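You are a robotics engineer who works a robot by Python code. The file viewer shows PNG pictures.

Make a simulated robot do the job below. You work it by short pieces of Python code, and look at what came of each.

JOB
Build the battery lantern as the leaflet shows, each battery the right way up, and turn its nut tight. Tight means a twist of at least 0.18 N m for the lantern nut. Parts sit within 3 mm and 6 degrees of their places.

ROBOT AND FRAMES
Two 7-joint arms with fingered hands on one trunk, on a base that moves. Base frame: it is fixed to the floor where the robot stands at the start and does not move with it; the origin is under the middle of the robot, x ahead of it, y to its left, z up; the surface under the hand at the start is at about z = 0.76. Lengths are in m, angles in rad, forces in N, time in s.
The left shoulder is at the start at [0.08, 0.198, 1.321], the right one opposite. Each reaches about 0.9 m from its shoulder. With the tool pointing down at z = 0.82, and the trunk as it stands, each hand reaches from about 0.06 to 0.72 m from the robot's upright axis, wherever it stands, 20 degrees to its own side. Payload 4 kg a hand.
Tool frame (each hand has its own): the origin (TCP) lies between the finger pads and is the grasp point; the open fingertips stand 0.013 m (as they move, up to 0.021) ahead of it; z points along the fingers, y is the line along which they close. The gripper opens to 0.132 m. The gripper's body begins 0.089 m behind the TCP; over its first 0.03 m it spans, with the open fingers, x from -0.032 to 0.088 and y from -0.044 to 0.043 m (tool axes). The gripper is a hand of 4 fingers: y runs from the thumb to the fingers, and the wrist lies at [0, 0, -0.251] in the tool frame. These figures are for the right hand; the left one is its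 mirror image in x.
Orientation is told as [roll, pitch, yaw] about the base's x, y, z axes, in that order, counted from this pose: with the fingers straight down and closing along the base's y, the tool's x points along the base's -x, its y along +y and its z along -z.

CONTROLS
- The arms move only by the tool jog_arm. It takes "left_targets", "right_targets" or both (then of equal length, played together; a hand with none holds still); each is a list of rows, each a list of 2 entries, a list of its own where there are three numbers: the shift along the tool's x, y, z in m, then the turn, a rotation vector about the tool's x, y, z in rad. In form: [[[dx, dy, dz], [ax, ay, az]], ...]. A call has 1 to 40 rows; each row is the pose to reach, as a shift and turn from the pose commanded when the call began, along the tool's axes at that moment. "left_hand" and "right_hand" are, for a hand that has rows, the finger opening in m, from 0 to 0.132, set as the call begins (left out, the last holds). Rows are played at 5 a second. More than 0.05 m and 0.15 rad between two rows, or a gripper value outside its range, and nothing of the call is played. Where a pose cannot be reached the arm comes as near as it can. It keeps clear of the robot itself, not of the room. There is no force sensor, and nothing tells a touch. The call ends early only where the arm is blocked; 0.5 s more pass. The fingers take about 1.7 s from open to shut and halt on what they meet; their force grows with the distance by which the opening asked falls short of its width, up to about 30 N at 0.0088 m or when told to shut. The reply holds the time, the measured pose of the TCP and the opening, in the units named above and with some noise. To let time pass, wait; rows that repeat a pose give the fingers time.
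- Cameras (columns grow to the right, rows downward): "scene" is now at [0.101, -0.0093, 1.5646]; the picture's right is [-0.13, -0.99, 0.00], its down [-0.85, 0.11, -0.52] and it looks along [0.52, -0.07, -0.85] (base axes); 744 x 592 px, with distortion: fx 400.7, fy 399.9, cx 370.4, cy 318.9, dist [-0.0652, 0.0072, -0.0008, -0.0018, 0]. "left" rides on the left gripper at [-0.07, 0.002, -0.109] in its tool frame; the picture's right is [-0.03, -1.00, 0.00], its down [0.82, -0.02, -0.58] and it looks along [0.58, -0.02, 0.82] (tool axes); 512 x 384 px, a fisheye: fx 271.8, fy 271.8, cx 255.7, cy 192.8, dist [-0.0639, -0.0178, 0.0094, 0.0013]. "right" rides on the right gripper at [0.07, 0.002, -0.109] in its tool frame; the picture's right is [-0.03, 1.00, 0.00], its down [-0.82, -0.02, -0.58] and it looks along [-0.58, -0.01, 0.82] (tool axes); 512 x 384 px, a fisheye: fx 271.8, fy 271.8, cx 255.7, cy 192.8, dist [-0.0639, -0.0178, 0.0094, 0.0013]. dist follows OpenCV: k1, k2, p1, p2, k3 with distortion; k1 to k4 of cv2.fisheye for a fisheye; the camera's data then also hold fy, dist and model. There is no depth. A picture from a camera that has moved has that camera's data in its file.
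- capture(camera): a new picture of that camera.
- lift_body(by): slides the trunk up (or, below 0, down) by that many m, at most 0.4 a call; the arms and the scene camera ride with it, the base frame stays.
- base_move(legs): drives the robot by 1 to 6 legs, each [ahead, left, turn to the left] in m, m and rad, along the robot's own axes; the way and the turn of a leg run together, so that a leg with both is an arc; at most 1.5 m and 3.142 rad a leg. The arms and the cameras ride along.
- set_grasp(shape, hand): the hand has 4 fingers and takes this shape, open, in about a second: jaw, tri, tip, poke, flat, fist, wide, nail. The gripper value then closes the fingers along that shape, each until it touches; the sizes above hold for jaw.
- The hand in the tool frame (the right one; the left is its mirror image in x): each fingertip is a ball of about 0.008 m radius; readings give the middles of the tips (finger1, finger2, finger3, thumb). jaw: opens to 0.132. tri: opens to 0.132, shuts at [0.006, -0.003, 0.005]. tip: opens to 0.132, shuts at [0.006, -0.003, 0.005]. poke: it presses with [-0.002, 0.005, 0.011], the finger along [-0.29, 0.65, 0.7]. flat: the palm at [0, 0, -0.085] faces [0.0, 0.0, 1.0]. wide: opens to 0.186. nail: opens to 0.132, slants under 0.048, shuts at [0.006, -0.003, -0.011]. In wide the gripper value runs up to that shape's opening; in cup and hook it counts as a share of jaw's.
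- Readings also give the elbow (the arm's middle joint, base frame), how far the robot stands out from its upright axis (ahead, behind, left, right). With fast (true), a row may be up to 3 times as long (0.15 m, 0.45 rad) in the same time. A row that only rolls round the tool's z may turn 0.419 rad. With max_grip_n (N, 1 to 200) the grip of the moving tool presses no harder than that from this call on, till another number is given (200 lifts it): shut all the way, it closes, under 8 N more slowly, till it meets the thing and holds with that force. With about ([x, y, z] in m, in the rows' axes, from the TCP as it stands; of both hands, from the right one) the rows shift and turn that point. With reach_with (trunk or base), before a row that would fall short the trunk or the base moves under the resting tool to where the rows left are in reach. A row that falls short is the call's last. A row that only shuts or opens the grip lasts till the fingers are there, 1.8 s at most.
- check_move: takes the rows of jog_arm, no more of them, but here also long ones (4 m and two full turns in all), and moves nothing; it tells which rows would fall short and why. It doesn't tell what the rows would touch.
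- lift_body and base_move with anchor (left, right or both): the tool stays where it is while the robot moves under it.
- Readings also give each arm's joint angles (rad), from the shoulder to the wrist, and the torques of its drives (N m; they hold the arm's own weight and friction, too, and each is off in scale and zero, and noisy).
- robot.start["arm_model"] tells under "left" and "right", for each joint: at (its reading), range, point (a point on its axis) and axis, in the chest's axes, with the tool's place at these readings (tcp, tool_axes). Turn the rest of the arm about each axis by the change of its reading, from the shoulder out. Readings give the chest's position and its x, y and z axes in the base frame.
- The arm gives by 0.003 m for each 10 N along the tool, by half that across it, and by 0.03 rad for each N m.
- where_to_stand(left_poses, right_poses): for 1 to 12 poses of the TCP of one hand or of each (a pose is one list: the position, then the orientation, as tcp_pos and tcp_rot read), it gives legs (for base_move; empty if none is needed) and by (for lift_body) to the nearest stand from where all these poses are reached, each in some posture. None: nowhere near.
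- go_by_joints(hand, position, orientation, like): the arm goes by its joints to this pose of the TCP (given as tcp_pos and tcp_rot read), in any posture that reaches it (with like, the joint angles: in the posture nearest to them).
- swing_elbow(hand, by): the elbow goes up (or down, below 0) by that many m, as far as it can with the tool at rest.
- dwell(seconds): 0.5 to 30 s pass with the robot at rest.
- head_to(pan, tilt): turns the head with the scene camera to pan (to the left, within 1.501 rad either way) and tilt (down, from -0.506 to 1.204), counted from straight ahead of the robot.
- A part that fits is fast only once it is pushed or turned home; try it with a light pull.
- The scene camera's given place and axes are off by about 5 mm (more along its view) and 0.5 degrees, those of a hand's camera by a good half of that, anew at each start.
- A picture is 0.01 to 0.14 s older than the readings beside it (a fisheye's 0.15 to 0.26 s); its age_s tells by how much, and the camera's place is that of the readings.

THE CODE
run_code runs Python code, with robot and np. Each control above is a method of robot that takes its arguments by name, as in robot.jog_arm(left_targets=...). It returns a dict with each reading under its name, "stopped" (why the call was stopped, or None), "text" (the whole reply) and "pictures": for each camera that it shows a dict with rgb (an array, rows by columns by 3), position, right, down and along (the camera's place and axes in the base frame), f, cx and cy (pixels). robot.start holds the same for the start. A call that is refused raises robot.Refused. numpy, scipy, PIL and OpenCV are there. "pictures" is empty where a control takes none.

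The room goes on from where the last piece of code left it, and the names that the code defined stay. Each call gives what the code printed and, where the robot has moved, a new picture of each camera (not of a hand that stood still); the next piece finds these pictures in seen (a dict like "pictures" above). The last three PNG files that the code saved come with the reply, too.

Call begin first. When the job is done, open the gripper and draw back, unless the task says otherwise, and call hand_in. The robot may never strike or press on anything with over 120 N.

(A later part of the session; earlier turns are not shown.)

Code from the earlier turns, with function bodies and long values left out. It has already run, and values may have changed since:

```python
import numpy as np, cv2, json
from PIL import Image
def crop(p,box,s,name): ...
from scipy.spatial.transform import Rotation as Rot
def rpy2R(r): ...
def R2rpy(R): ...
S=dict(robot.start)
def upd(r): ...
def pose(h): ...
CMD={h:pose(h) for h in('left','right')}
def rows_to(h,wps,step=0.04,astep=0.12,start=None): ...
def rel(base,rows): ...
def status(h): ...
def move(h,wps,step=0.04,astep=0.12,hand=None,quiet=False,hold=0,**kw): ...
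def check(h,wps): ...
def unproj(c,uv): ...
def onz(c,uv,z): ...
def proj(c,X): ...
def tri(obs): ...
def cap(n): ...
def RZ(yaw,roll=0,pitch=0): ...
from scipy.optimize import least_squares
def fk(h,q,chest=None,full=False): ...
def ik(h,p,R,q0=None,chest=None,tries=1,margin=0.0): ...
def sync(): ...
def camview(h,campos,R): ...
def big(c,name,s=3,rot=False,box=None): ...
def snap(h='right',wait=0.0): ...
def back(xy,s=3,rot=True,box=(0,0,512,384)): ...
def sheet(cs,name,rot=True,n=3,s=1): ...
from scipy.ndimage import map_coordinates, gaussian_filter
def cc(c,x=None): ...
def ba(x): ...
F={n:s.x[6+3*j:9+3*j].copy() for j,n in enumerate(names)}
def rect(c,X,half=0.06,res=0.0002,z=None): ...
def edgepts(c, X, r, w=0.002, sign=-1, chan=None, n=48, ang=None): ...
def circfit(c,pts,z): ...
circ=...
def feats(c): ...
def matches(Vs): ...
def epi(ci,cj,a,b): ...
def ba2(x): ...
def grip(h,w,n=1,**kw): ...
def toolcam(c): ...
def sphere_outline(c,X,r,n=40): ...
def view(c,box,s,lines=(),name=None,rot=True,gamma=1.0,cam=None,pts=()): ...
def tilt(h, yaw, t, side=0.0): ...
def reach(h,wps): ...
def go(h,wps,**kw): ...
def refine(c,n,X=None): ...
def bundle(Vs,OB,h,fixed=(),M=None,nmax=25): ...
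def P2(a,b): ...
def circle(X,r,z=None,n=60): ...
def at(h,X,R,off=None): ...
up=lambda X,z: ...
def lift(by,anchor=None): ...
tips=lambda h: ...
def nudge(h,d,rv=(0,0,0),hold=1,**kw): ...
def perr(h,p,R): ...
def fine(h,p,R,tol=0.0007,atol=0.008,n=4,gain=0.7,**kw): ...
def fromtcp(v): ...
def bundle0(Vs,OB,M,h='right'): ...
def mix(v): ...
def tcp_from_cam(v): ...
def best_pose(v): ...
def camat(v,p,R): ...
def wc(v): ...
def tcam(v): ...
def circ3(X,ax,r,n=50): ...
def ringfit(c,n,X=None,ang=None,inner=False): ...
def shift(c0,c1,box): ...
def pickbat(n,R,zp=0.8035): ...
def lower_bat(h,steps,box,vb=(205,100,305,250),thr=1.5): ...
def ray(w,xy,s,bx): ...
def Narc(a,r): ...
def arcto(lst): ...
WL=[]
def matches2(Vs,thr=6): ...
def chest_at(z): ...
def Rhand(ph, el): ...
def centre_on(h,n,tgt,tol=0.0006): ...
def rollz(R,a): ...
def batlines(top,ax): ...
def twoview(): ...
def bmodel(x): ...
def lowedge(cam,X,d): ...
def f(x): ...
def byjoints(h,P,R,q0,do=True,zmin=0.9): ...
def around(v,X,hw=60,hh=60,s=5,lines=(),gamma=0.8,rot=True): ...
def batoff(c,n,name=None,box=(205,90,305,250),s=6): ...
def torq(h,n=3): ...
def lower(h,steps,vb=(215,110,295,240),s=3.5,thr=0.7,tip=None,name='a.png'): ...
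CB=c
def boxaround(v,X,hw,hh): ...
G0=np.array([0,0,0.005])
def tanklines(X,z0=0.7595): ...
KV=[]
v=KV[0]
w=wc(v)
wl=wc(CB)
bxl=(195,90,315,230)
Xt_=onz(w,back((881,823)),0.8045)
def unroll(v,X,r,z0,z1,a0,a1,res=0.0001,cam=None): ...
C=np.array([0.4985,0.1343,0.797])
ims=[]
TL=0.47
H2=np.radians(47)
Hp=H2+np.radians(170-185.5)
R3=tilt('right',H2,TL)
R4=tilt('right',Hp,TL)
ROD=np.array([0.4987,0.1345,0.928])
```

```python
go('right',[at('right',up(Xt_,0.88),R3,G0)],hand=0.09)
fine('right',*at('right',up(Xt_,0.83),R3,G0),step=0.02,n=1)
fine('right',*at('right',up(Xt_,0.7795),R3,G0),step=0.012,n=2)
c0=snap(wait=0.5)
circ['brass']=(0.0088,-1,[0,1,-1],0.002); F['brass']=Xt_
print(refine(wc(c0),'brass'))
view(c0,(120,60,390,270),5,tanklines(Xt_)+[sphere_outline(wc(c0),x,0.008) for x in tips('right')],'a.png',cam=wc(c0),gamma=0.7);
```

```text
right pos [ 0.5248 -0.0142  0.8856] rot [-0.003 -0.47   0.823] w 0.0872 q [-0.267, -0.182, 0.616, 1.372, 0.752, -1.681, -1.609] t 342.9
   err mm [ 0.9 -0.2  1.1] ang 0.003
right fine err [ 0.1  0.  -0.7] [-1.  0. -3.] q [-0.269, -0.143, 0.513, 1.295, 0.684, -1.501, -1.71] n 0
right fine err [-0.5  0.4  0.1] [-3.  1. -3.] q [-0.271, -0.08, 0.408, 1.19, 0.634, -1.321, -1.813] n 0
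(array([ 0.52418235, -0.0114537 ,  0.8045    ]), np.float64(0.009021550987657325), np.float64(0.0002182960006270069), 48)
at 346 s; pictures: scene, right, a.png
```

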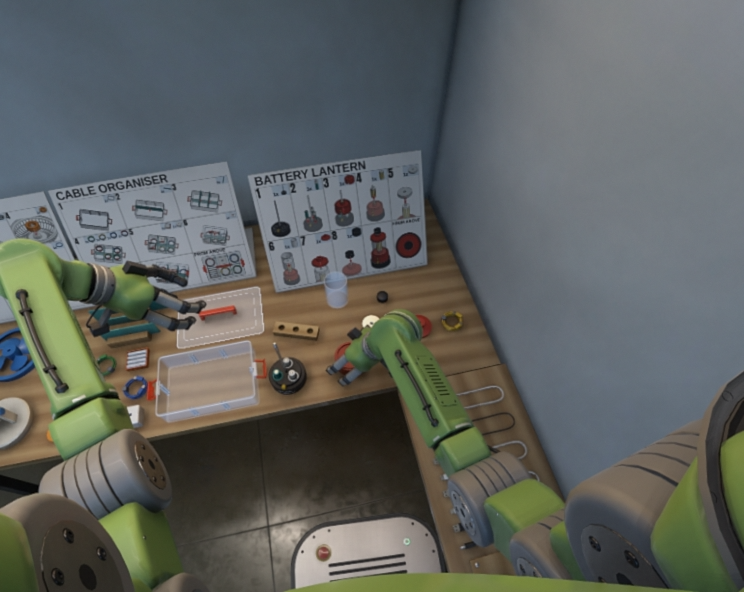

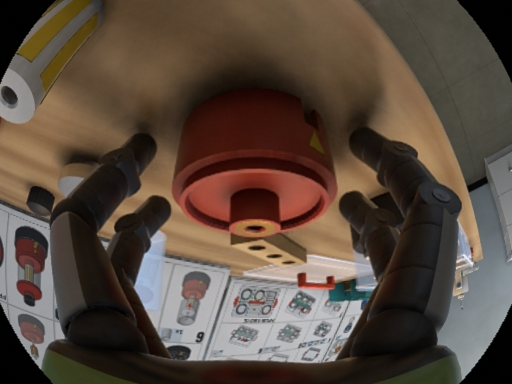

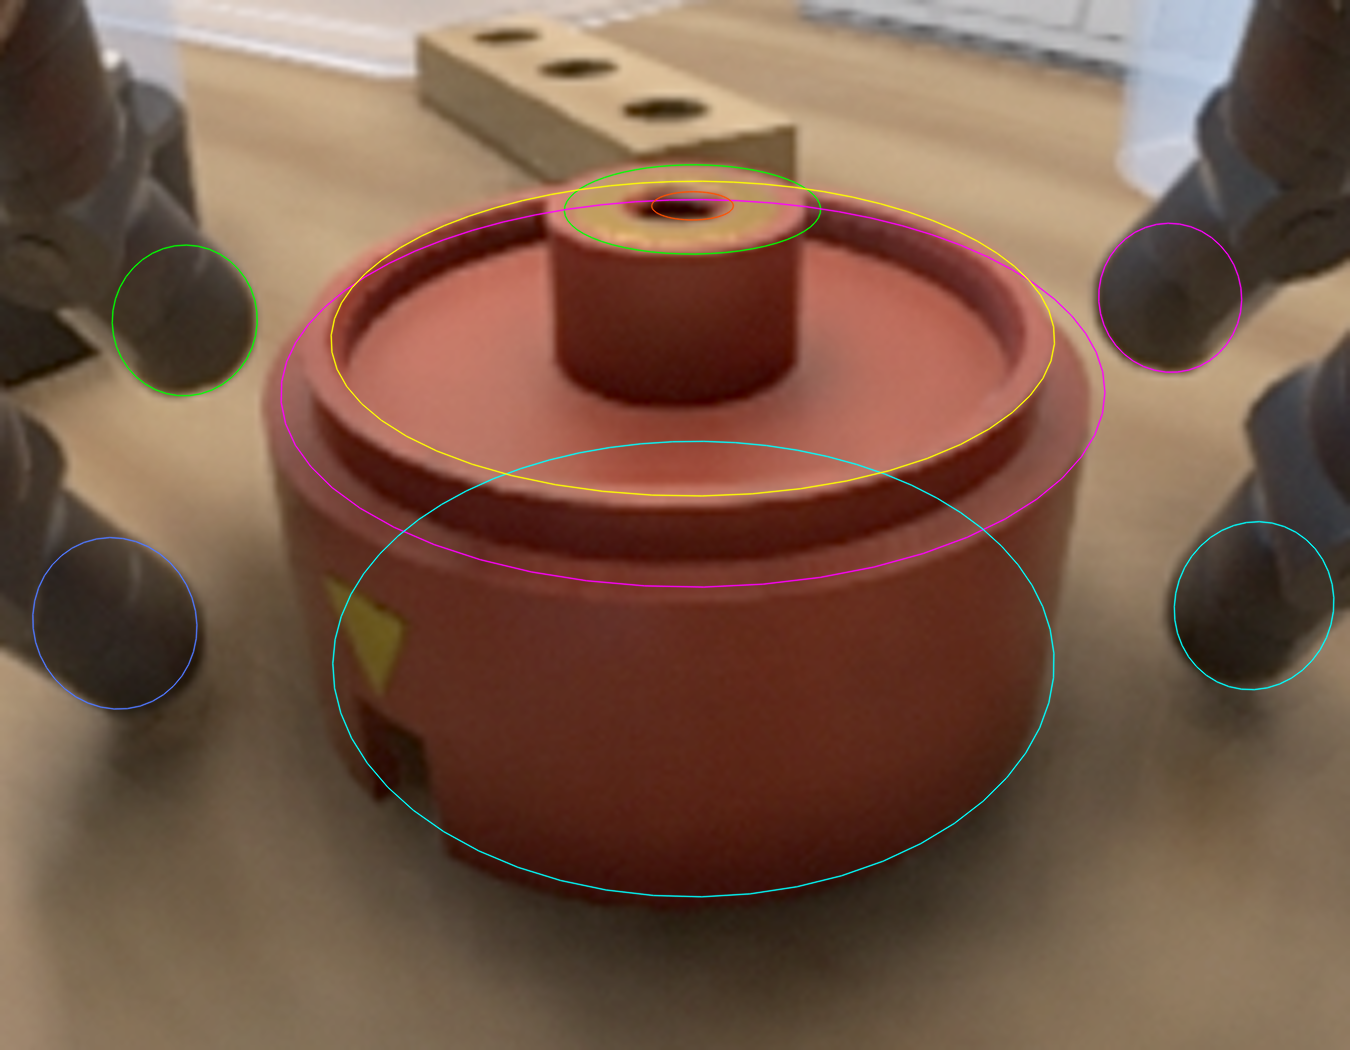

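```python
nudge('right',CMD['right'][1][:,1]*0.001)
grip('right',0.0,3,max_grip_n=14)
c1=snap(wait=0.5)
nudge('right',[0,0,0.03],step=0.007)
c2=snap(wait=0.5); print(S['right_width'],S['right_fingertips'])
def frame(ax,toward):
    ax=np.array(ax,float)/np.linalg.norm(ax); a=toward-ax*(toward@ax); a/=np.linalg.norm(a); return a,np.cross(ax,a),ax
def modelpts(cam,O,ax,feats):
    # feats: ('c',r,h,a0,a1) arcs (deg from the direction to the camera) ; ('s',r,h0,h1) both silhouettes
    a,b,ax=frame(ax,cam['position']-O); Pn=[];Tn=[];id_=[]
    for k,f in enumerate(feats):
        if f[0]=='c':
            th=np.radians(np.linspace(f[3],f[4],max(6,int(abs(f[4]-f[3])/6))))
            Pn.append(O+ax*f[2]+f[1]*(np.outer(np.cos(th),a)+np.outer(np.sin(th),b))); Tn.append(-np.outer(np.sin(th),a)+np.outer(np.cos(th),b)); id_+=[k]*len(th)
        else:
            D=(cam['position']-O)@a; t=np.arccos(f[1]/D); hs=np.linspace(f[2],f[3],10)
            for sg in (f[4] if len(f)>4 else (1,-1)):
                Pn.append(O+np.outer(hs,ax)+f[1]*(np.cos(t)*a+sg*np.sin(t)*b)); Tn.append(np.tile(ax*sg,(10,1))); id_+=[k]*10
    return np.vstack(Pn),np.vstack(Tn),np.array(id_)
def findedges(cam,rgb,Pn,Tn,w=4):
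    uv=proj(cam,Pn); t=proj(cam,Pn+Tn*1e-4)-uv; t/=np.linalg.norm(t,axis=1,keepdims=True); n=np.stack([t[:,1],-t[:,0]],1)
    s=np.arange(-w-1,w+1.01,0.1); im=(rgb/255.)**0.7
    g=0
    for ch in range(3):
        pr=np.mean([map_coordinates(im[...,ch],[uv[:,1:]+n[:,1:]*s+t[:,1:]*o,uv[:,:1]+n[:,:1]*s+t[:,:1]*o],order=3,mode='nearest') for o in(-1,0,1)],0)
        g=g+np.gradient(gaussian_filter(pr,(0,4)),axis=1)**2
    g=np.sqrt(g)*np.exp(-0.5*(s/(1.5*w))**2); k=g[:,10:-10].argmax(1)+10; st=g[np.arange(len(k)),k]
    ok=(k>10)&(k<len(s)-11)&(st>0.0012)
    return uv+n*s[k][:,None],n,ok
def fitpose(views,O,ax,prior=(0.004,0.05),ws=(4,2.5,1.5),verbose=True):
    # views: list of (cam,rgb,feats)
    O0=np.array(O,float);ax0=np.array(ax,float)/np.linalg.norm(ax); a0,b0,_=frame(ax0,np.array([0.3,0.9,0.1])); x=np.zeros(5)
    sp=np.array(prior[0])*np.ones(3)
    def P_(x): v=ax0+a0*x[3]+b0*x[4]; return O0+x[:3],v/np.linalg.norm(v)
    for w in ws:
        E=[findedges(cam,rgb,*modelpts(cam,*P_(x),ft)[:2],w) for cam,rgb,ft in views]
        def f(x):
            r=[]
            for (cam,rgb,ft),(e,n,ok) in zip(views,E): r.append((((proj(cam,modelpts(cam,*P_(x),ft)[0])-e)*n).sum(1))[ok]/0.5)
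            return np.r_[np.concatenate(r),x[:3]/sp,x[3:]/prior[1]]
        s=least_squares(f,x,loss='soft_l1',x_scale=[.001,.001,.001,.02,.02]); x=s.x
    if verbose:
        for (cam,rgb,ft),(e,n,ok) in zip(views,E):
            Pn,_,id_=modelpts(cam,*P_(x),ft); r=((proj(cam,Pn)-e)*n).sum(1)
            print('res',[(k,int((ok&(id_==k)).sum()),round(float(np.median(r[ok&(id_==k)])),2)) for k in range(len(ft)) if (ok&(id_==k)).any()],'mad',np.median(np.abs(r[ok])).round(2))
    return P_(x)
def showfit(v,cam,O,ax,ft,box,s,name=None,extra=(),rot=True,gamma=0.7):
    Pn,_,id_=modelpts(cam,O,ax,ft); L=[]
    for k,f in enumerate(ft):
        Q=Pn[id_==k]; L+= [Q] if f[0]=='c' else [Q[i:i+10] for i in range(0,len(Q),10)]
    return view(v,box,s,L+list(extra),name,rot=rot,gamma=gamma,cam=cam)
TANK=[('c',0.037,0.0,-25,60),('s',0.037,0.016,0.030),('c',0.0368,0.031,-80,80),('c',0.0325,0.036,-75,75),('c',0.0295,0.036,100,150),('c',0.0295,0.036,-150,-100),('s',0.011,0.034,0.043),('c',0.011,0.045,-80,80),('c',0.011,0.031,-70,70)]
pb,Rb=best_pose(c0); UPt=Rb.T@np.array([0,0,1.]); O=Rb.T@(np.array([0.5242,-0.0115,0.7595])-pb)
print('start',O,UPt)
for c in(c0,c1,c2):
    O_,A_=fitpose([(tcam(c),c['rgb'],TANK)],O,UPt); print(O_.round(4),A_.round(4),'hole',(O_+A_*0.03).round(4))
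showfit(c2,tcam(c2),O_,A_,TANK,(150,70,360,260),6,'a.png');
```

```text
grip right 0.0 -> 0.062 [[0.0173, 0.0389, 0.0051], [-0.0179, 0.0367, 0.0047], [-0.0176, -0.039, 0.0051], [0.0188, -0.0401, 0.0044]] None
0.062 [[0.0173, 0.0389, 0.0051], [-0.0179, 0.0367, 0.0047], [-0.0176, -0.039, 0.0051], [0.0188, -0.0401, 0.0044]]
start [0.0089555  0.00064021 0.02256897] [-0.4518868  -0.00183372 -0.89207341]
res [(0, 14, 0.81), (1, 20, -0.3), (2, 26, -0.14), (3, 25, 0.21), (4, 8, 0.17), (5, 8, 0.17), (6, 19, -0.69), (7, 26, 0.22), (8, 23, -0.58)] mad 0.32
[0.0096 0.0007 0.0212] [-0.4439 -0.0016 -0.8961] hole [-0.0037  0.0006 -0.0056]
res [(0, 14, 0.69), (1, 20, -0.36), (2, 26, -0.1), (3, 25, 0.27), (4, 8, 0.08), (5, 8, 0.26), (6, 20, -0.56), (7, 26, 0.2), (8, 23, -0.57)] mad 0.35
[ 0.0095 -0.0009  0.0206] [-4.348e-01  4.000e-04 -9.005e-01] hole [-0.0036 -0.0009 -0.0064]
res [(0, 14, 0.48), (1, 20, -0.4), (2, 25, -0.04), (3, 25, 0.21), (4, 8, 0.13), (5, 8, 0.14), (6, 20, -0.6), (7, 26, 0.28), (8, 23, -0.52)] mad 0.39
[ 0.0093 -0.0009  0.0208] [-4.227e-01  6.000e-04 -9.063e-01] hole [-0.0034 -0.0009 -0.0063]
at 351 s; pictures: scene, right, a.png
```

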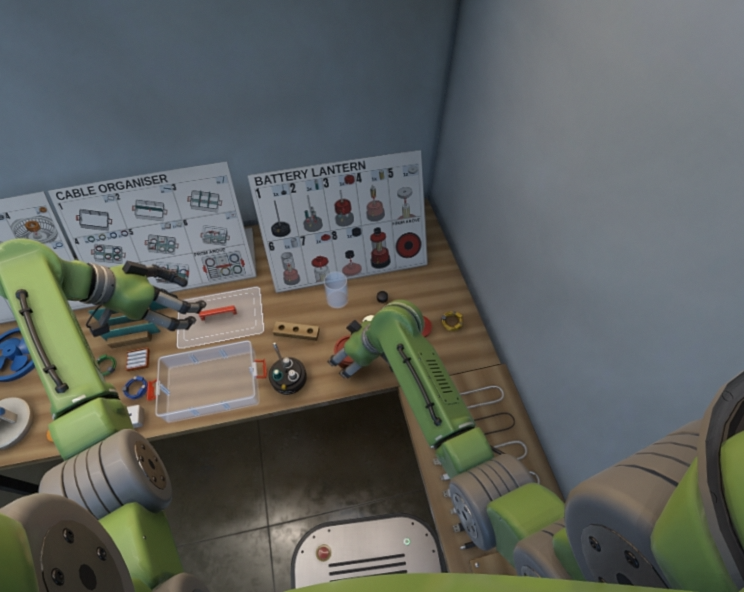

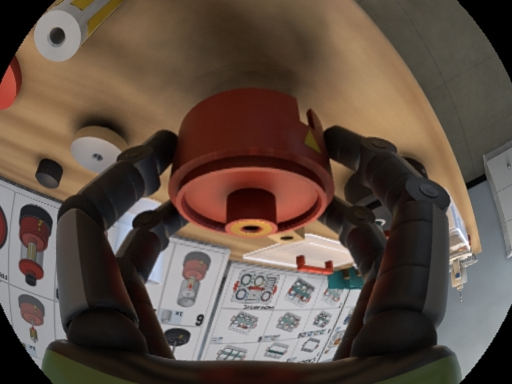

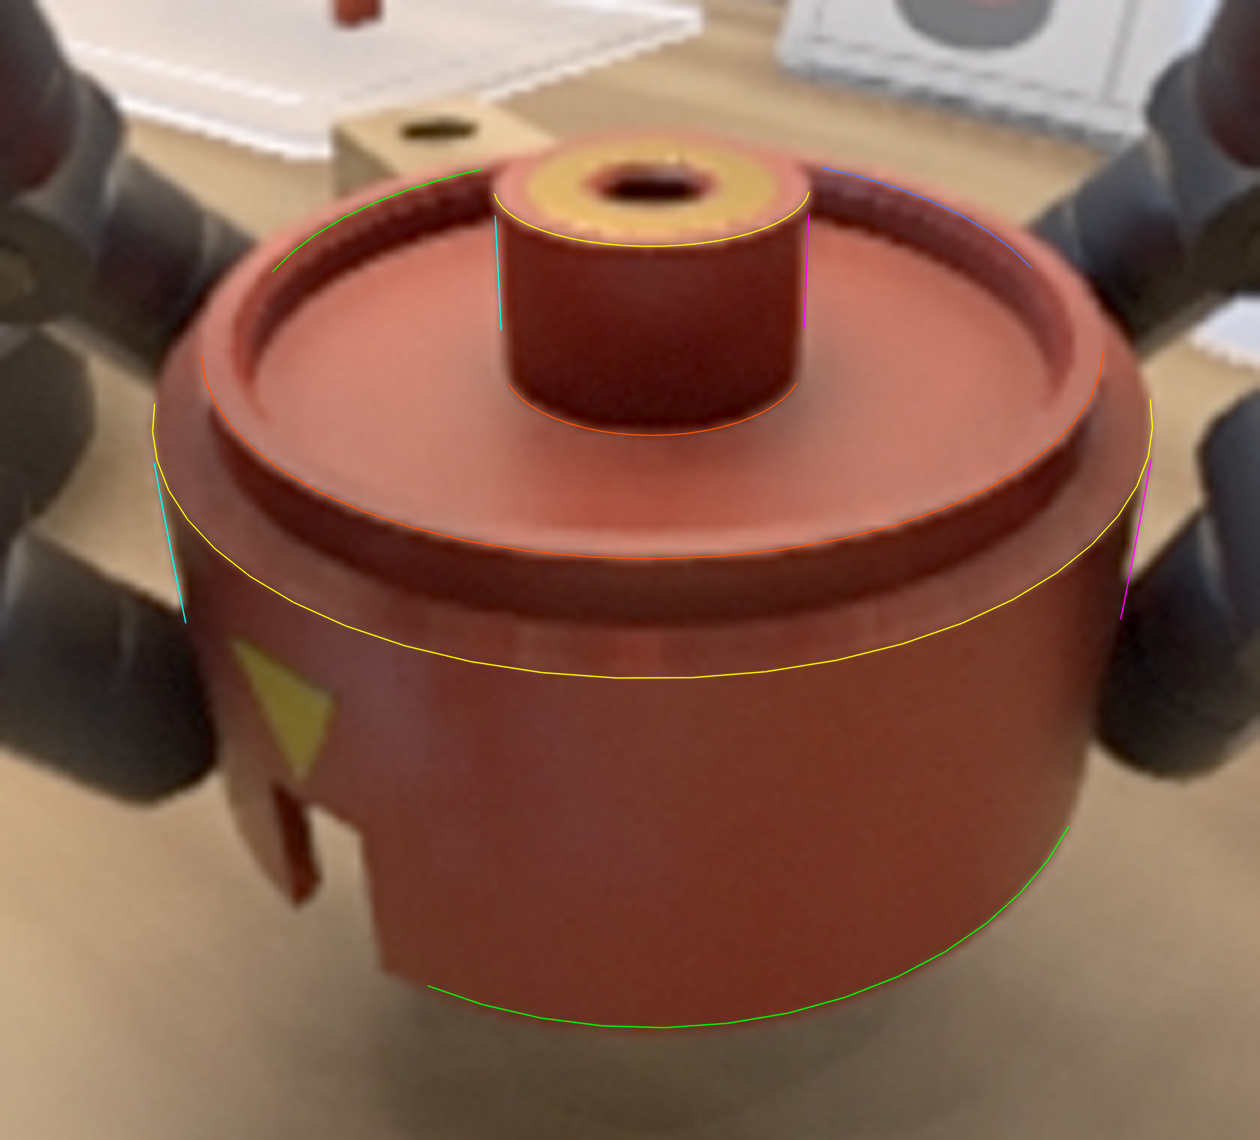

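```python
OT=np.array([0.0088,-0.0009,0.0218]); AT=np.array([-0.431,0.0,-0.902]); AT/=np.linalg.norm(AT)
def upright(R,A):
    v=R@A; ax=np.cross(v,[0,0,1.]); s=np.linalg.norm(ax)
    return Rot.from_rotvec(ax/s*np.arcsin(s)).as_matrix()@R if s>1e-9 else R
R4=upright(tilt('right',Hp,TL),AT)
go('right',[at('right',up(Xt_,0.945),R3,OT),at('right',up(ROD,0.945),R4,OT)],step=0.03)
fine('right',*at('right',up(ROD,0.941),R4,OT),n=2)
def lookpose(h,target,az,dist,elev,off=0.0):
    # camera at azimuth az, elevation elev from the target; aimed at it (off>0 aims higher)
    d=np.array([np.cos(az)*np.cos(elev),np.sin(az)*np.cos(elev),np.sin(elev)])
    t=np.pi/2-elev-0.615+off; R=tilt(h,az if h=='left' else az-np.pi,t)
    return camview(h,np.array(target)+d*dist,R),R
for az in(2.1,1.9,1.7):
    p,R=lookpose('left',ROD,az,0.25,0.12,-0.1); print(az,p.round(3))
    if reach('left',[(p,R)]): move('left',[(p,R)],hand=0.11); break
cl=snap('left',wait=0.5); cr=snap('right')
```

```text
right pos [0.4991 0.1345 0.9674] rot [-0.001 -0.445  0.548] w 0.062 q [-0.705, -0.063, 0.803, 1.234, 0.52, -1.857, -0.836] t 354.2
   err mm [ 2.1 -0.  -1.1] ang 0.003
right fine err [-0.9 -0.3 -1. ] [-1.  0. -2.] q [-0.705, -0.068, 0.798, 1.237, 0.515, -1.843, -0.843] n 1
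2.1 [0.438 0.242 0.924]
left pos [0.4378 0.2411 0.9257] rot [-0.004  0.736  2.104] w 0.1103 q [0.611, -0.707, 1.367, 0.944, 1.407, -2.014, -2.51] t 358.2
   err mm [-0.5 -0.7  1.6] ang 0.007
at 359 s; pictures: scene, right, left
```

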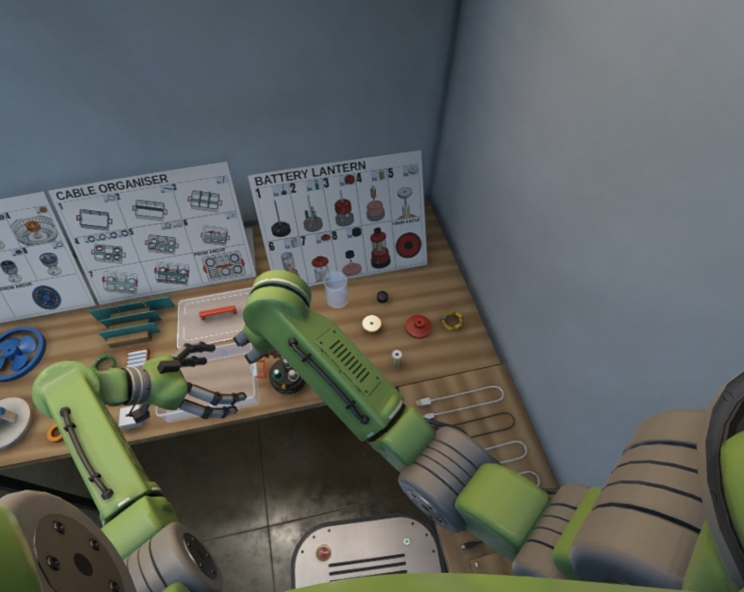

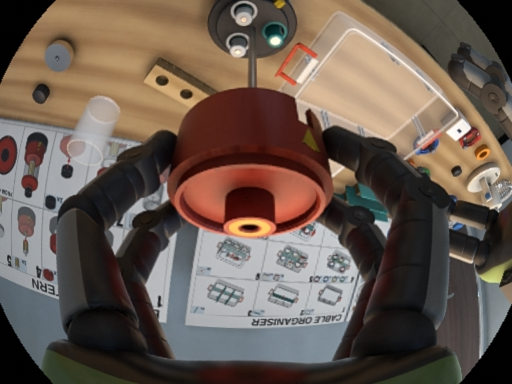

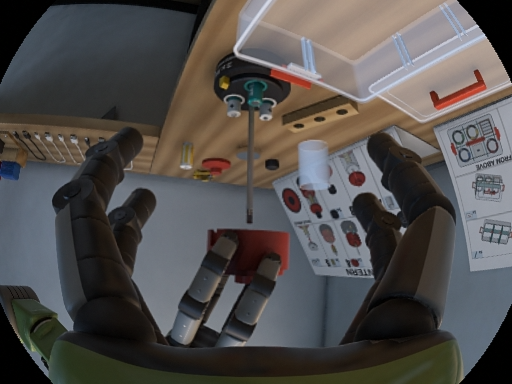

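```python
def align(cl,cr,O_t,A_t,ftL,ftR,rodL,rodR,h='right',hole=0.03,rod=None,boxL=(190,150,310,300),boxR=(190,30,320,140),name='a.png',sL=5,verbose=False):
    # cr: camera of the holding hand; cl: side camera. rodL/rodR: z ranges of visible rod
    rod=ROD if rod is None else rod
    pb,Rb=best_pose(cr); O=pb+Rb@O_t; A=Rb@A_t; out=[];ims=[]; Arows=[];brows=[]
    for v,ft,zr,box in((cl,ftL,rodL,boxL),(cr,ftR,rodR,boxR)):
        cam=wc(v); a,b,_=frame([0,0,1.],cam['position']-rod)
        rf=[('s',0.003,zr[0]-rod[2],zr[1]-rod[2])]
        Or,Ar=fitpose([(cam,v['rgb'],rf)],rod,[0,0,1],prior=(0.003,0.002),ws=(4,2),verbose=verbose)
        if ft is None: Op,Ap=O,A
        else: Op,Ap=fitpose([(cam,v['rgb'],ft)],O,A,prior=(0.002,0.02),ws=(3,2),verbose=verbose)
        e=(Or-(Op+Ap*hole))@b; Arows.append(b[:2]); brows.append(e)
        print(v['hand'],'rod-part lateral mm',round(e*1000,2),'rod shift',round((Or-rod)@b*1000,2),'part shift',round((Op+Ap*hole-O-A*hole)@b*1000,2),'part tilt',round(Ap@b,3),'dz',round((Op-O)[2]*1000,1))
        Pr=modelpts(cam,Or,Ar,rf)[0]
        ex=[Pr[:10],Pr[10:],np.array([Op+Ap*hole-[0,0,0.12],Op+Ap*hole-[0,0,0.06],Op+Ap*hole])]
        im=showfit(v,cam,Op,Ap,ft,box,sL,extra=ex) if ft else view(v,box,sL,ex,cam=cam,gamma=0.7)
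        ims.append(im)
    H=max(i.shape[0] for i in ims); Image.fromarray(np.hstack([np.pad(i,((0,H-i.shape[0]),(0,0),(0,0))) for i in ims])).save(name)
    d=np.linalg.solve(np.array(Arows),np.array(brows)); print('move by mm',(d*1000).round(2),'part bottom z',O[2].round(4),'axis',A.round(3)); return d
TANKL=[('s',0.037,0.002,0.029),('c',0.037,0,-80,80)]
pb,Rb=best_pose(cr)
O_,A_=fitpose([(tcam(cr),cr['rgb'],TANK)],OT,AT); print(O_,A_)
d=align(cl,cr,OT,AT,TANKL,None,(0.85,0.91),(0.815,0.86),verbose=True,sL=6)
```

```text
res [(0, 14, 0.47), (1, 20, -0.42), (2, 25, -0.09), (3, 25, 0.24), (4, 8, 0.08), (5, 8, 0.01), (6, 18, -0.66), (7, 26, 0.21), (8, 23, -0.43)] mad 0.36
[ 0.00889166 -0.00120485  0.02102082] [-0.39854867 -0.00674699 -0.91712237]
res [(0, 20, -0.07)] mad 0.24
res [(0, 19, -0.07), (1, 25, -0.01)] mad 0.12
left rod-part lateral mm -1.62 rod shift 0.37 part shift 1.5 part tilt 0.022 dz -0.5
res [(0, 19, -0.32)] mad 0.61
right rod-part lateral mm 0.36 rod shift -0.44 part shift 0.0 part tilt -0.001 dz 0.0
move by mm [1.61 0.47] part bottom z 0.9391 axis [0.    0.001 1.   ]
at 359 s; pictures: a.png
```

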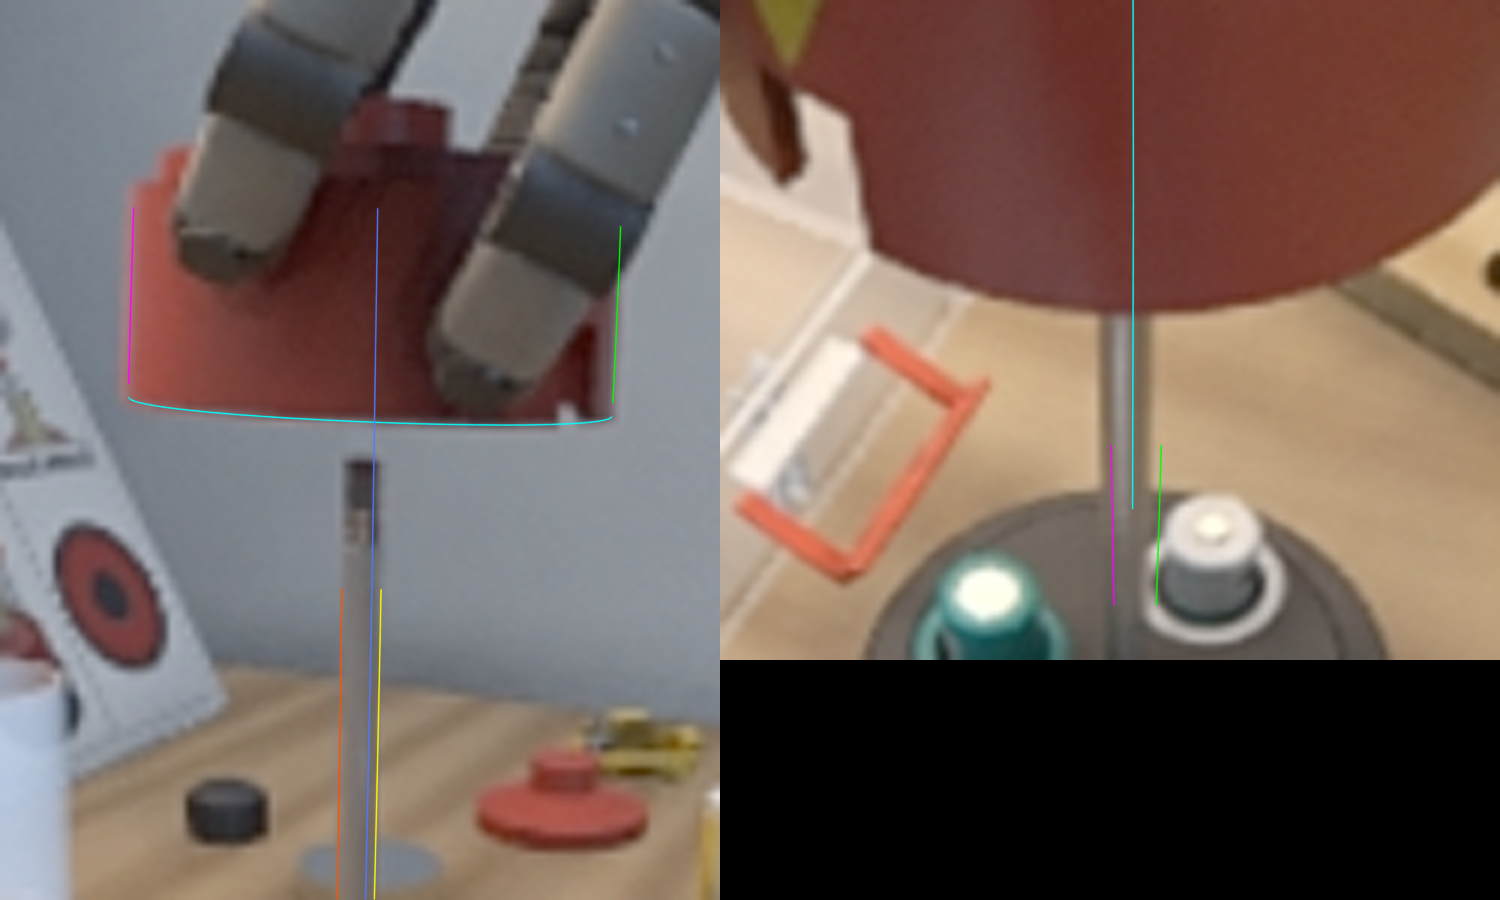

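```python
def tankfit(cr):
    global OT,AT
    O_,A_=fitpose([(tcam(cr),cr['rgb'],TANK)],OT,AT,verbose=False)
    OT=O_+[-0.0005,0,0.001]; AT=A_+[-0.008,0,0.004]; AT/=np.linalg.norm(AT); print('in hand',OT.round(4),AT.round(3))
def straighten(h,c,A_t,pivot,d=(0,0,0),gain=1.0,**kw):
    pb,Rb=best_pose(c); Q=upright(Rb,A_t)@Rb.T; Q=Rot.from_rotvec(Rot.from_matrix(Q).as_rotvec()*gain).as_matrix(); p,R=CMD[h]
    return move(h,[(p+R@pivot-Q@R@pivot+np.array(d),Q@R)],quiet=True,hold=1,**kw)
tankfit(cr)
straighten('right',cr,AT,OT+AT*0.03,[0.0012,0.0011,-0.022],gain=0.8,step=0.008)
cr=snap('right',wait=0.5); cl=snap('left'); tankfit(cr)
d=align(cl,cr,OT,AT,TANKL,None,(0.85,0.905),(0.83,0.85),sL=6,boxL=(190,130,310,280))
```

```text
in hand [ 0.0084 -0.0012  0.022 ] [-0.407 -0.007 -0.914]
in hand [ 0.0084 -0.0013  0.0221] [-0.406 -0.005 -0.914]
left rod-part lateral mm 0.15 rod shift 1.14 part shift 1.32 part tilt 0.0 dz -1.8
right rod-part lateral mm -0.42 rod shift 0.7 part shift 0.0 part tilt -0.001 dz 0.0
move by mm [-0.35  0.29] part bottom z 0.9178 axis [-0.005 -0.001  1.   ]
at 361 s; pictures: scene, right, a.png
```

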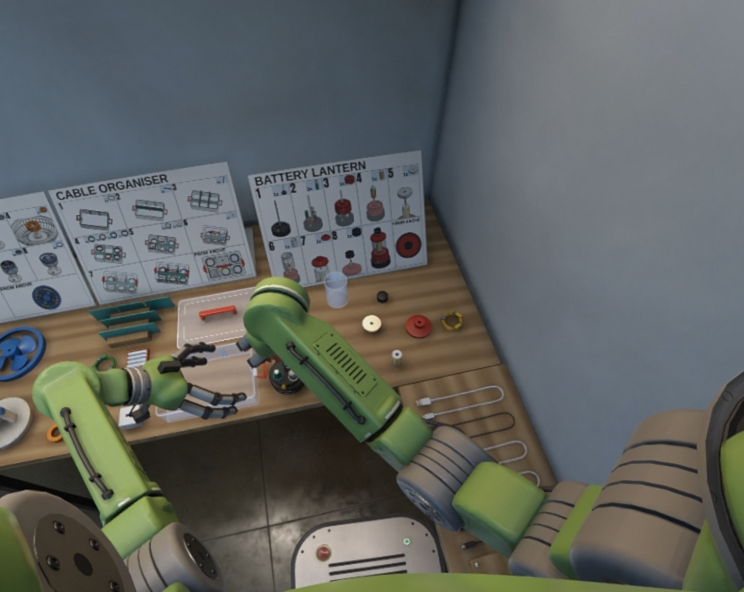

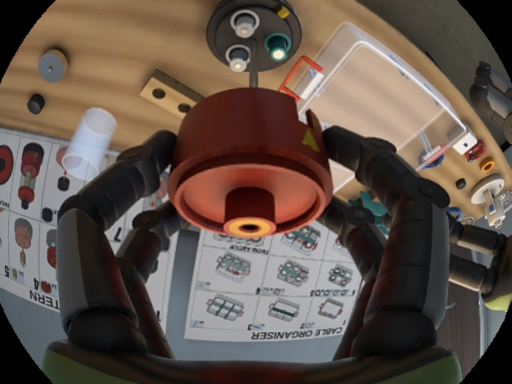

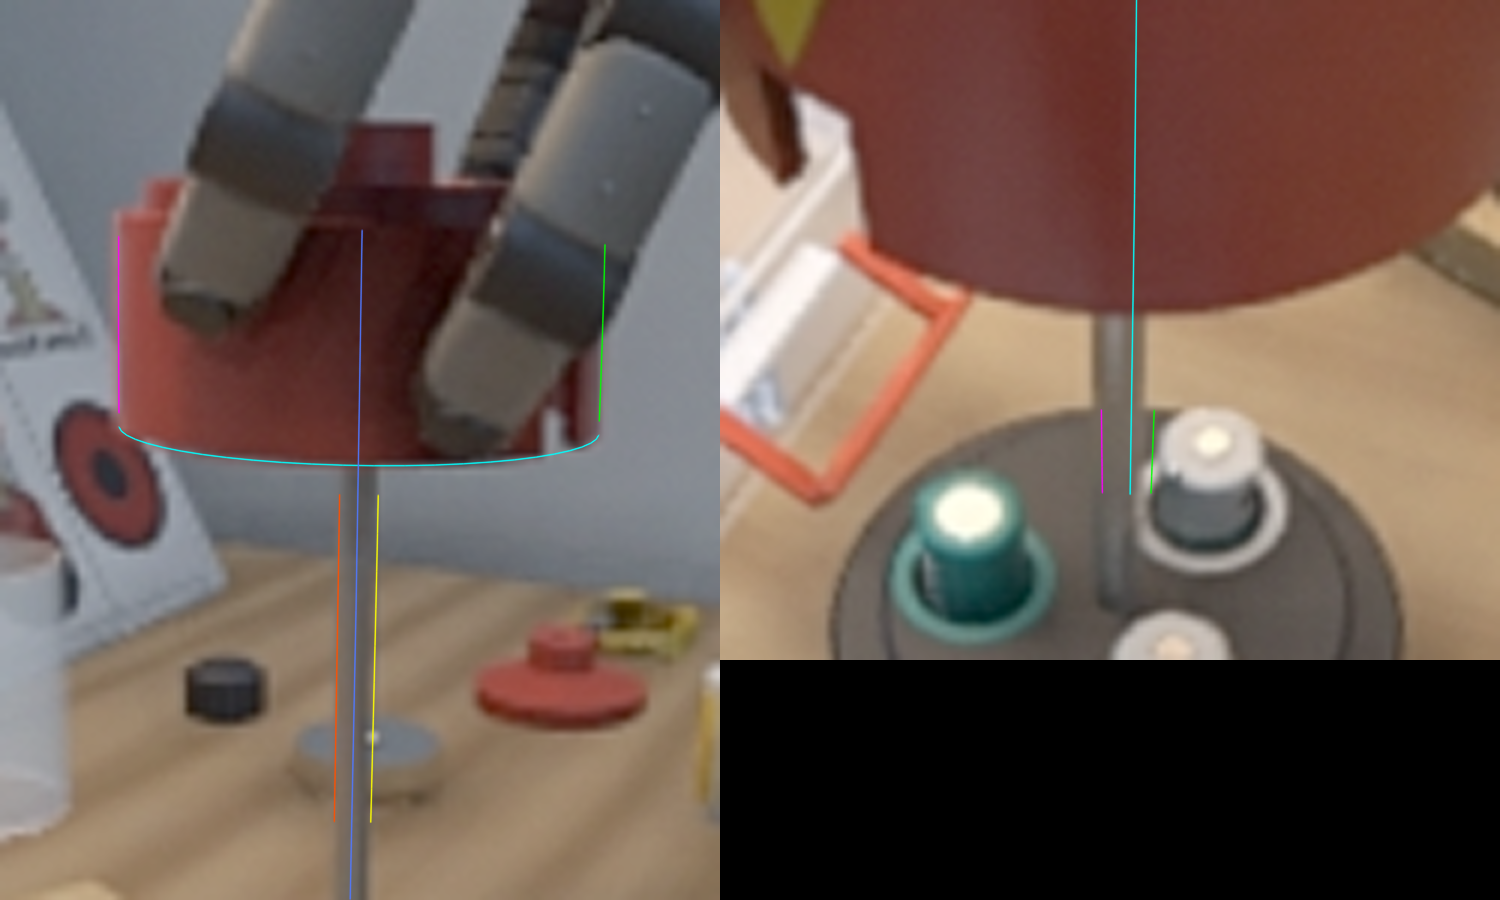

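```python
d=align(cl,cr,OT,AT,TANKL,None,(0.85,0.905),(0.853,0.872),sL=6,boxL=(190,130,310,280))
nudge('right',[d[0],d[1],-0.008],step=0.004)
cr=snap('right',wait=0.5); cl=snap('left'); tankfit(cr)
d=align(cl,cr,OT,AT,TANKL,None,(0.85,0.895),(0.845,0.863),sL=6,boxL=(190,130,310,280))
```

```text
left rod-part lateral mm 0.15 rod shift 1.14 part shift 1.32 part tilt 0.0 dz -1.8
right rod-part lateral mm -1.46 rod shift -0.34 part shift 0.0 part tilt -0.001 dz 0.0
move by mm [-0.88  1.19] part bottom z 0.9178 axis [-0.005 -0.001  1.   ]
in hand [ 0.0083 -0.0013  0.0221] [-0.405 -0.005 -0.914]
left rod-part lateral mm -0.06 rod shift 0.96 part shift 1.7 part tilt 0.005 dz -1.4
right rod-part lateral mm 0.48 rod shift -1.41 part shift -0.0 part tilt -0.002 dz 0.0
move by mm [ 0.3  -0.39] part bottom z 0.9098 axis [-0.007 -0.001  1.   ]
at 362 s; pictures: scene, right, a.png
```

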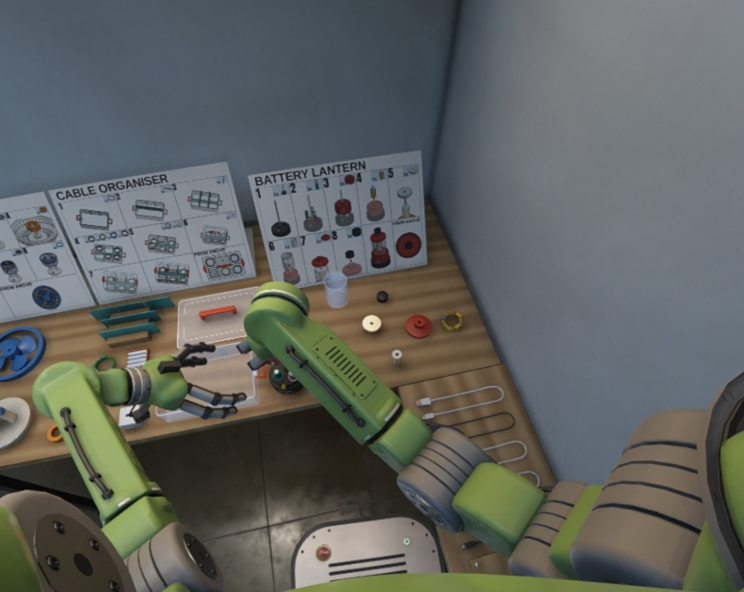

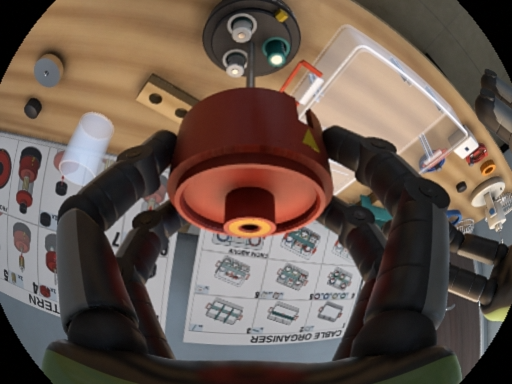

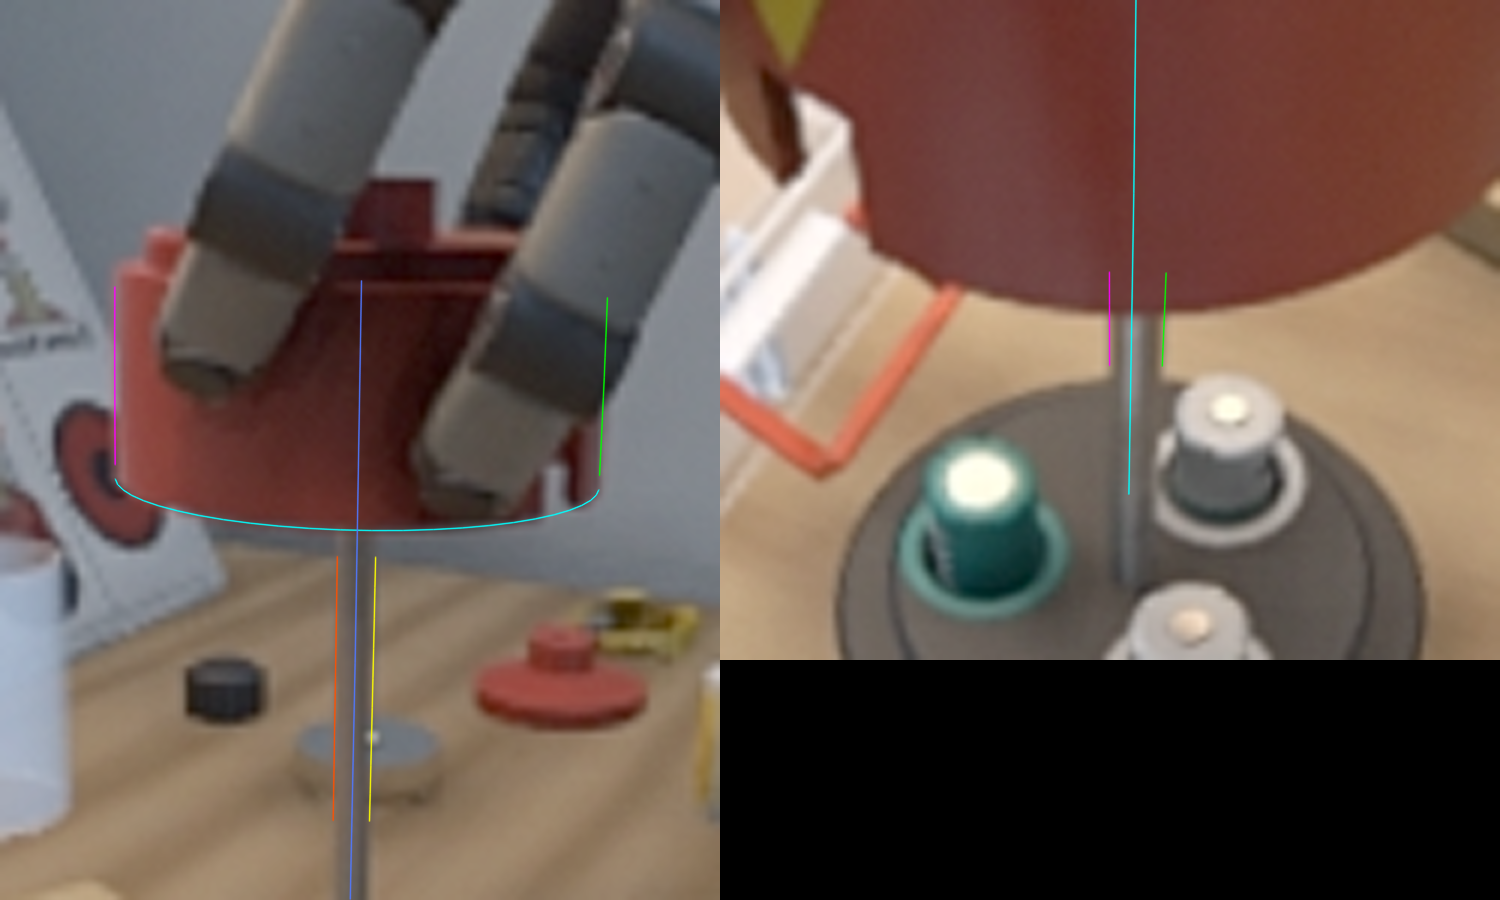

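```python
hit=lower('right',[(0.0002,-0.0003,-0.004),(0,0,-0.003)]+[(0,0,-0.002)]*5+[(0,0,-0.004)]*4,vb=(200,30,310,280),s=2.5,tip=OT)
```

```text
[0.498  0.1367 0.9059] dT [ 0.06  0.04 -0.02  0.09 -0.03 -0.01  0.02] (array([-1.1,  0.4, -0.6]), array([-2.,  1.,  1.]))
[0.4979 0.1351 0.9028] dT [-0.03  0.04 -0.15  0.06  0.02  0.    0.02] (array([-1.2, -1.4, -0.9]), array([-2.,  1.,  1.]))
[0.4995 0.1361 0.901 ] dT [-0.05 -0.05 -0.19  0.15  0.   -0.01 -0.01] (array([-0.3,  0.8,  0.2]), array([-2.,  1.,  1.]))
[0.4999 0.1361 0.8984] dT [-0.11 -0.05 -0.05  0.07 -0.03  0.    0.02] (array([ 0.7, -0.1, -2.2]), array([-2.,  1.,  1.]))
[0.4997 0.136  0.8975] dT [-0.09 -0.1  -0.14  0.17  0.   -0.01 -0.01] (array([-0.3, -0.8, -0.1]), array([-2.,  1.,  1.]))
[0.4991 0.1352 0.8956] dT [-0.06  0.14 -0.15  0.11 -0.02  0.01 -0.01] (array([-1. , -1.1, -0.4]), array([-2.,  1.,  1.]))
[0.4984 0.1355 0.8926] dT [-0.05 -0.1  -0.16  0.16 -0.01 -0.01 -0.01] (array([-0.7,  0. , -1. ]), array([-2.,  1.,  1.]))
[0.4983 0.1354 0.8894] dT [-0.03 -0.12 -0.25  0.08  0.04  0.    0.02] (array([-1.9, -0.6,  0. ]), array([-4., -0., -2.]))
[0.4999 0.136  0.8858] dT [ 0.1  -0.01 -0.2   0.09  0.02  0.01 -0.02] (array([ 0.5, -0.1,  0.2]), array([-3., -1.,  0.]))
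[0.4986 0.136  0.8811] dT [ 0.09  0.01 -0.11  0.22  0.01 -0.02  0.  ] (array([-1.2, -0.8, -0.6]), array([-3., -1.,  0.]))
[0.4987 0.1349 0.8784] dT [ 0.03 -0.18 -0.49  0.15 -0.03 -0.06  0.  ] (array([-1. , -1.3,  1.1]), array([-3., -1.,  0.]))
at 380 s; pictures: scene, right, a.png
```

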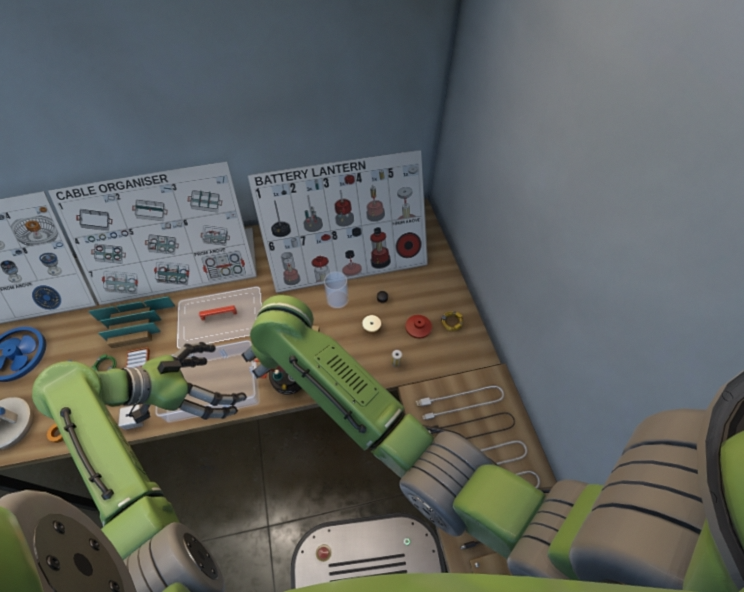

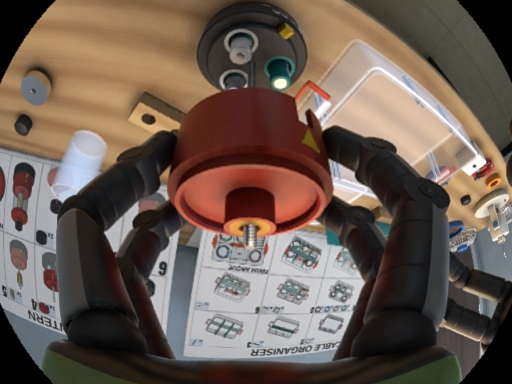

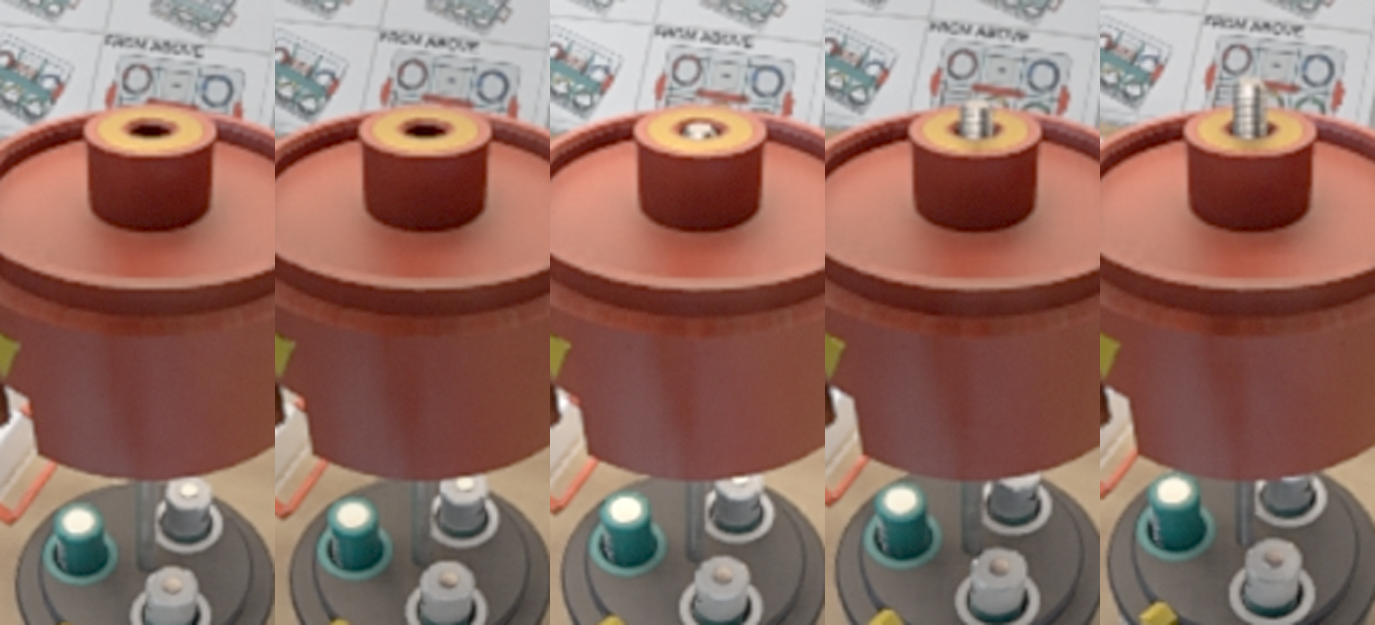

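```python
ROD[2]=0.931
hit=lower('right',[(0,0,-0.012)]*3+[(0,0,-0.008)]*3,vb=(200,30,350,384),s=1.8,tip=OT,name='b.png')
cl=snap('left'); cr=snap('right')
view(cl,(170,60,340,300),4,name='a.png',gamma=0.6);
```

```text
[0.4985 0.1352 0.8652] dT [-0.07  0.21  0.05 -0.08  0.02  0.05 -0.04] (array([-1.1, -0.1,  0.2]), array([-3., -1.,  0.]))
[0.499  0.1345 0.8537] dT [-0.04  0.06  0.1  -0.04  0.01  0.1  -0.  ] (array([-0.1, -1.4, -0.6]), array([-3., -1.,  0.]))
[0.4989 0.1355 0.8416] dT [-0.03  0.07 -0.03 -0.04  0.01  0.08  0.01] (array([-0.5, -0.7,  0. ]), array([-3., -1.,  0.]))
[0.4988 0.1354 0.8328] dT [-0.24  0.15 -0.06  0.07  0.02  0.08 -0.  ] (array([-0.2,  0. , -1.3]), array([-3., -1.,  0.]))
[0.4987 0.1354 0.8259] dT [-0.08  0.04 -0.1  -0.06  0.06  0.08 -0.01] (array([-0.9,  0.2,  0.7]), array([-3., -1.,  0.]))
[0.498  0.1344 0.8179] dT [-0.02 -0.   -0.23  0.04  0.02  0.1  -0.02] (array([-1.4, -1.4,  0. ]), array([-3.,  1.,  1.]))
at 392 s; pictures: scene, right, b.png, a.png
```

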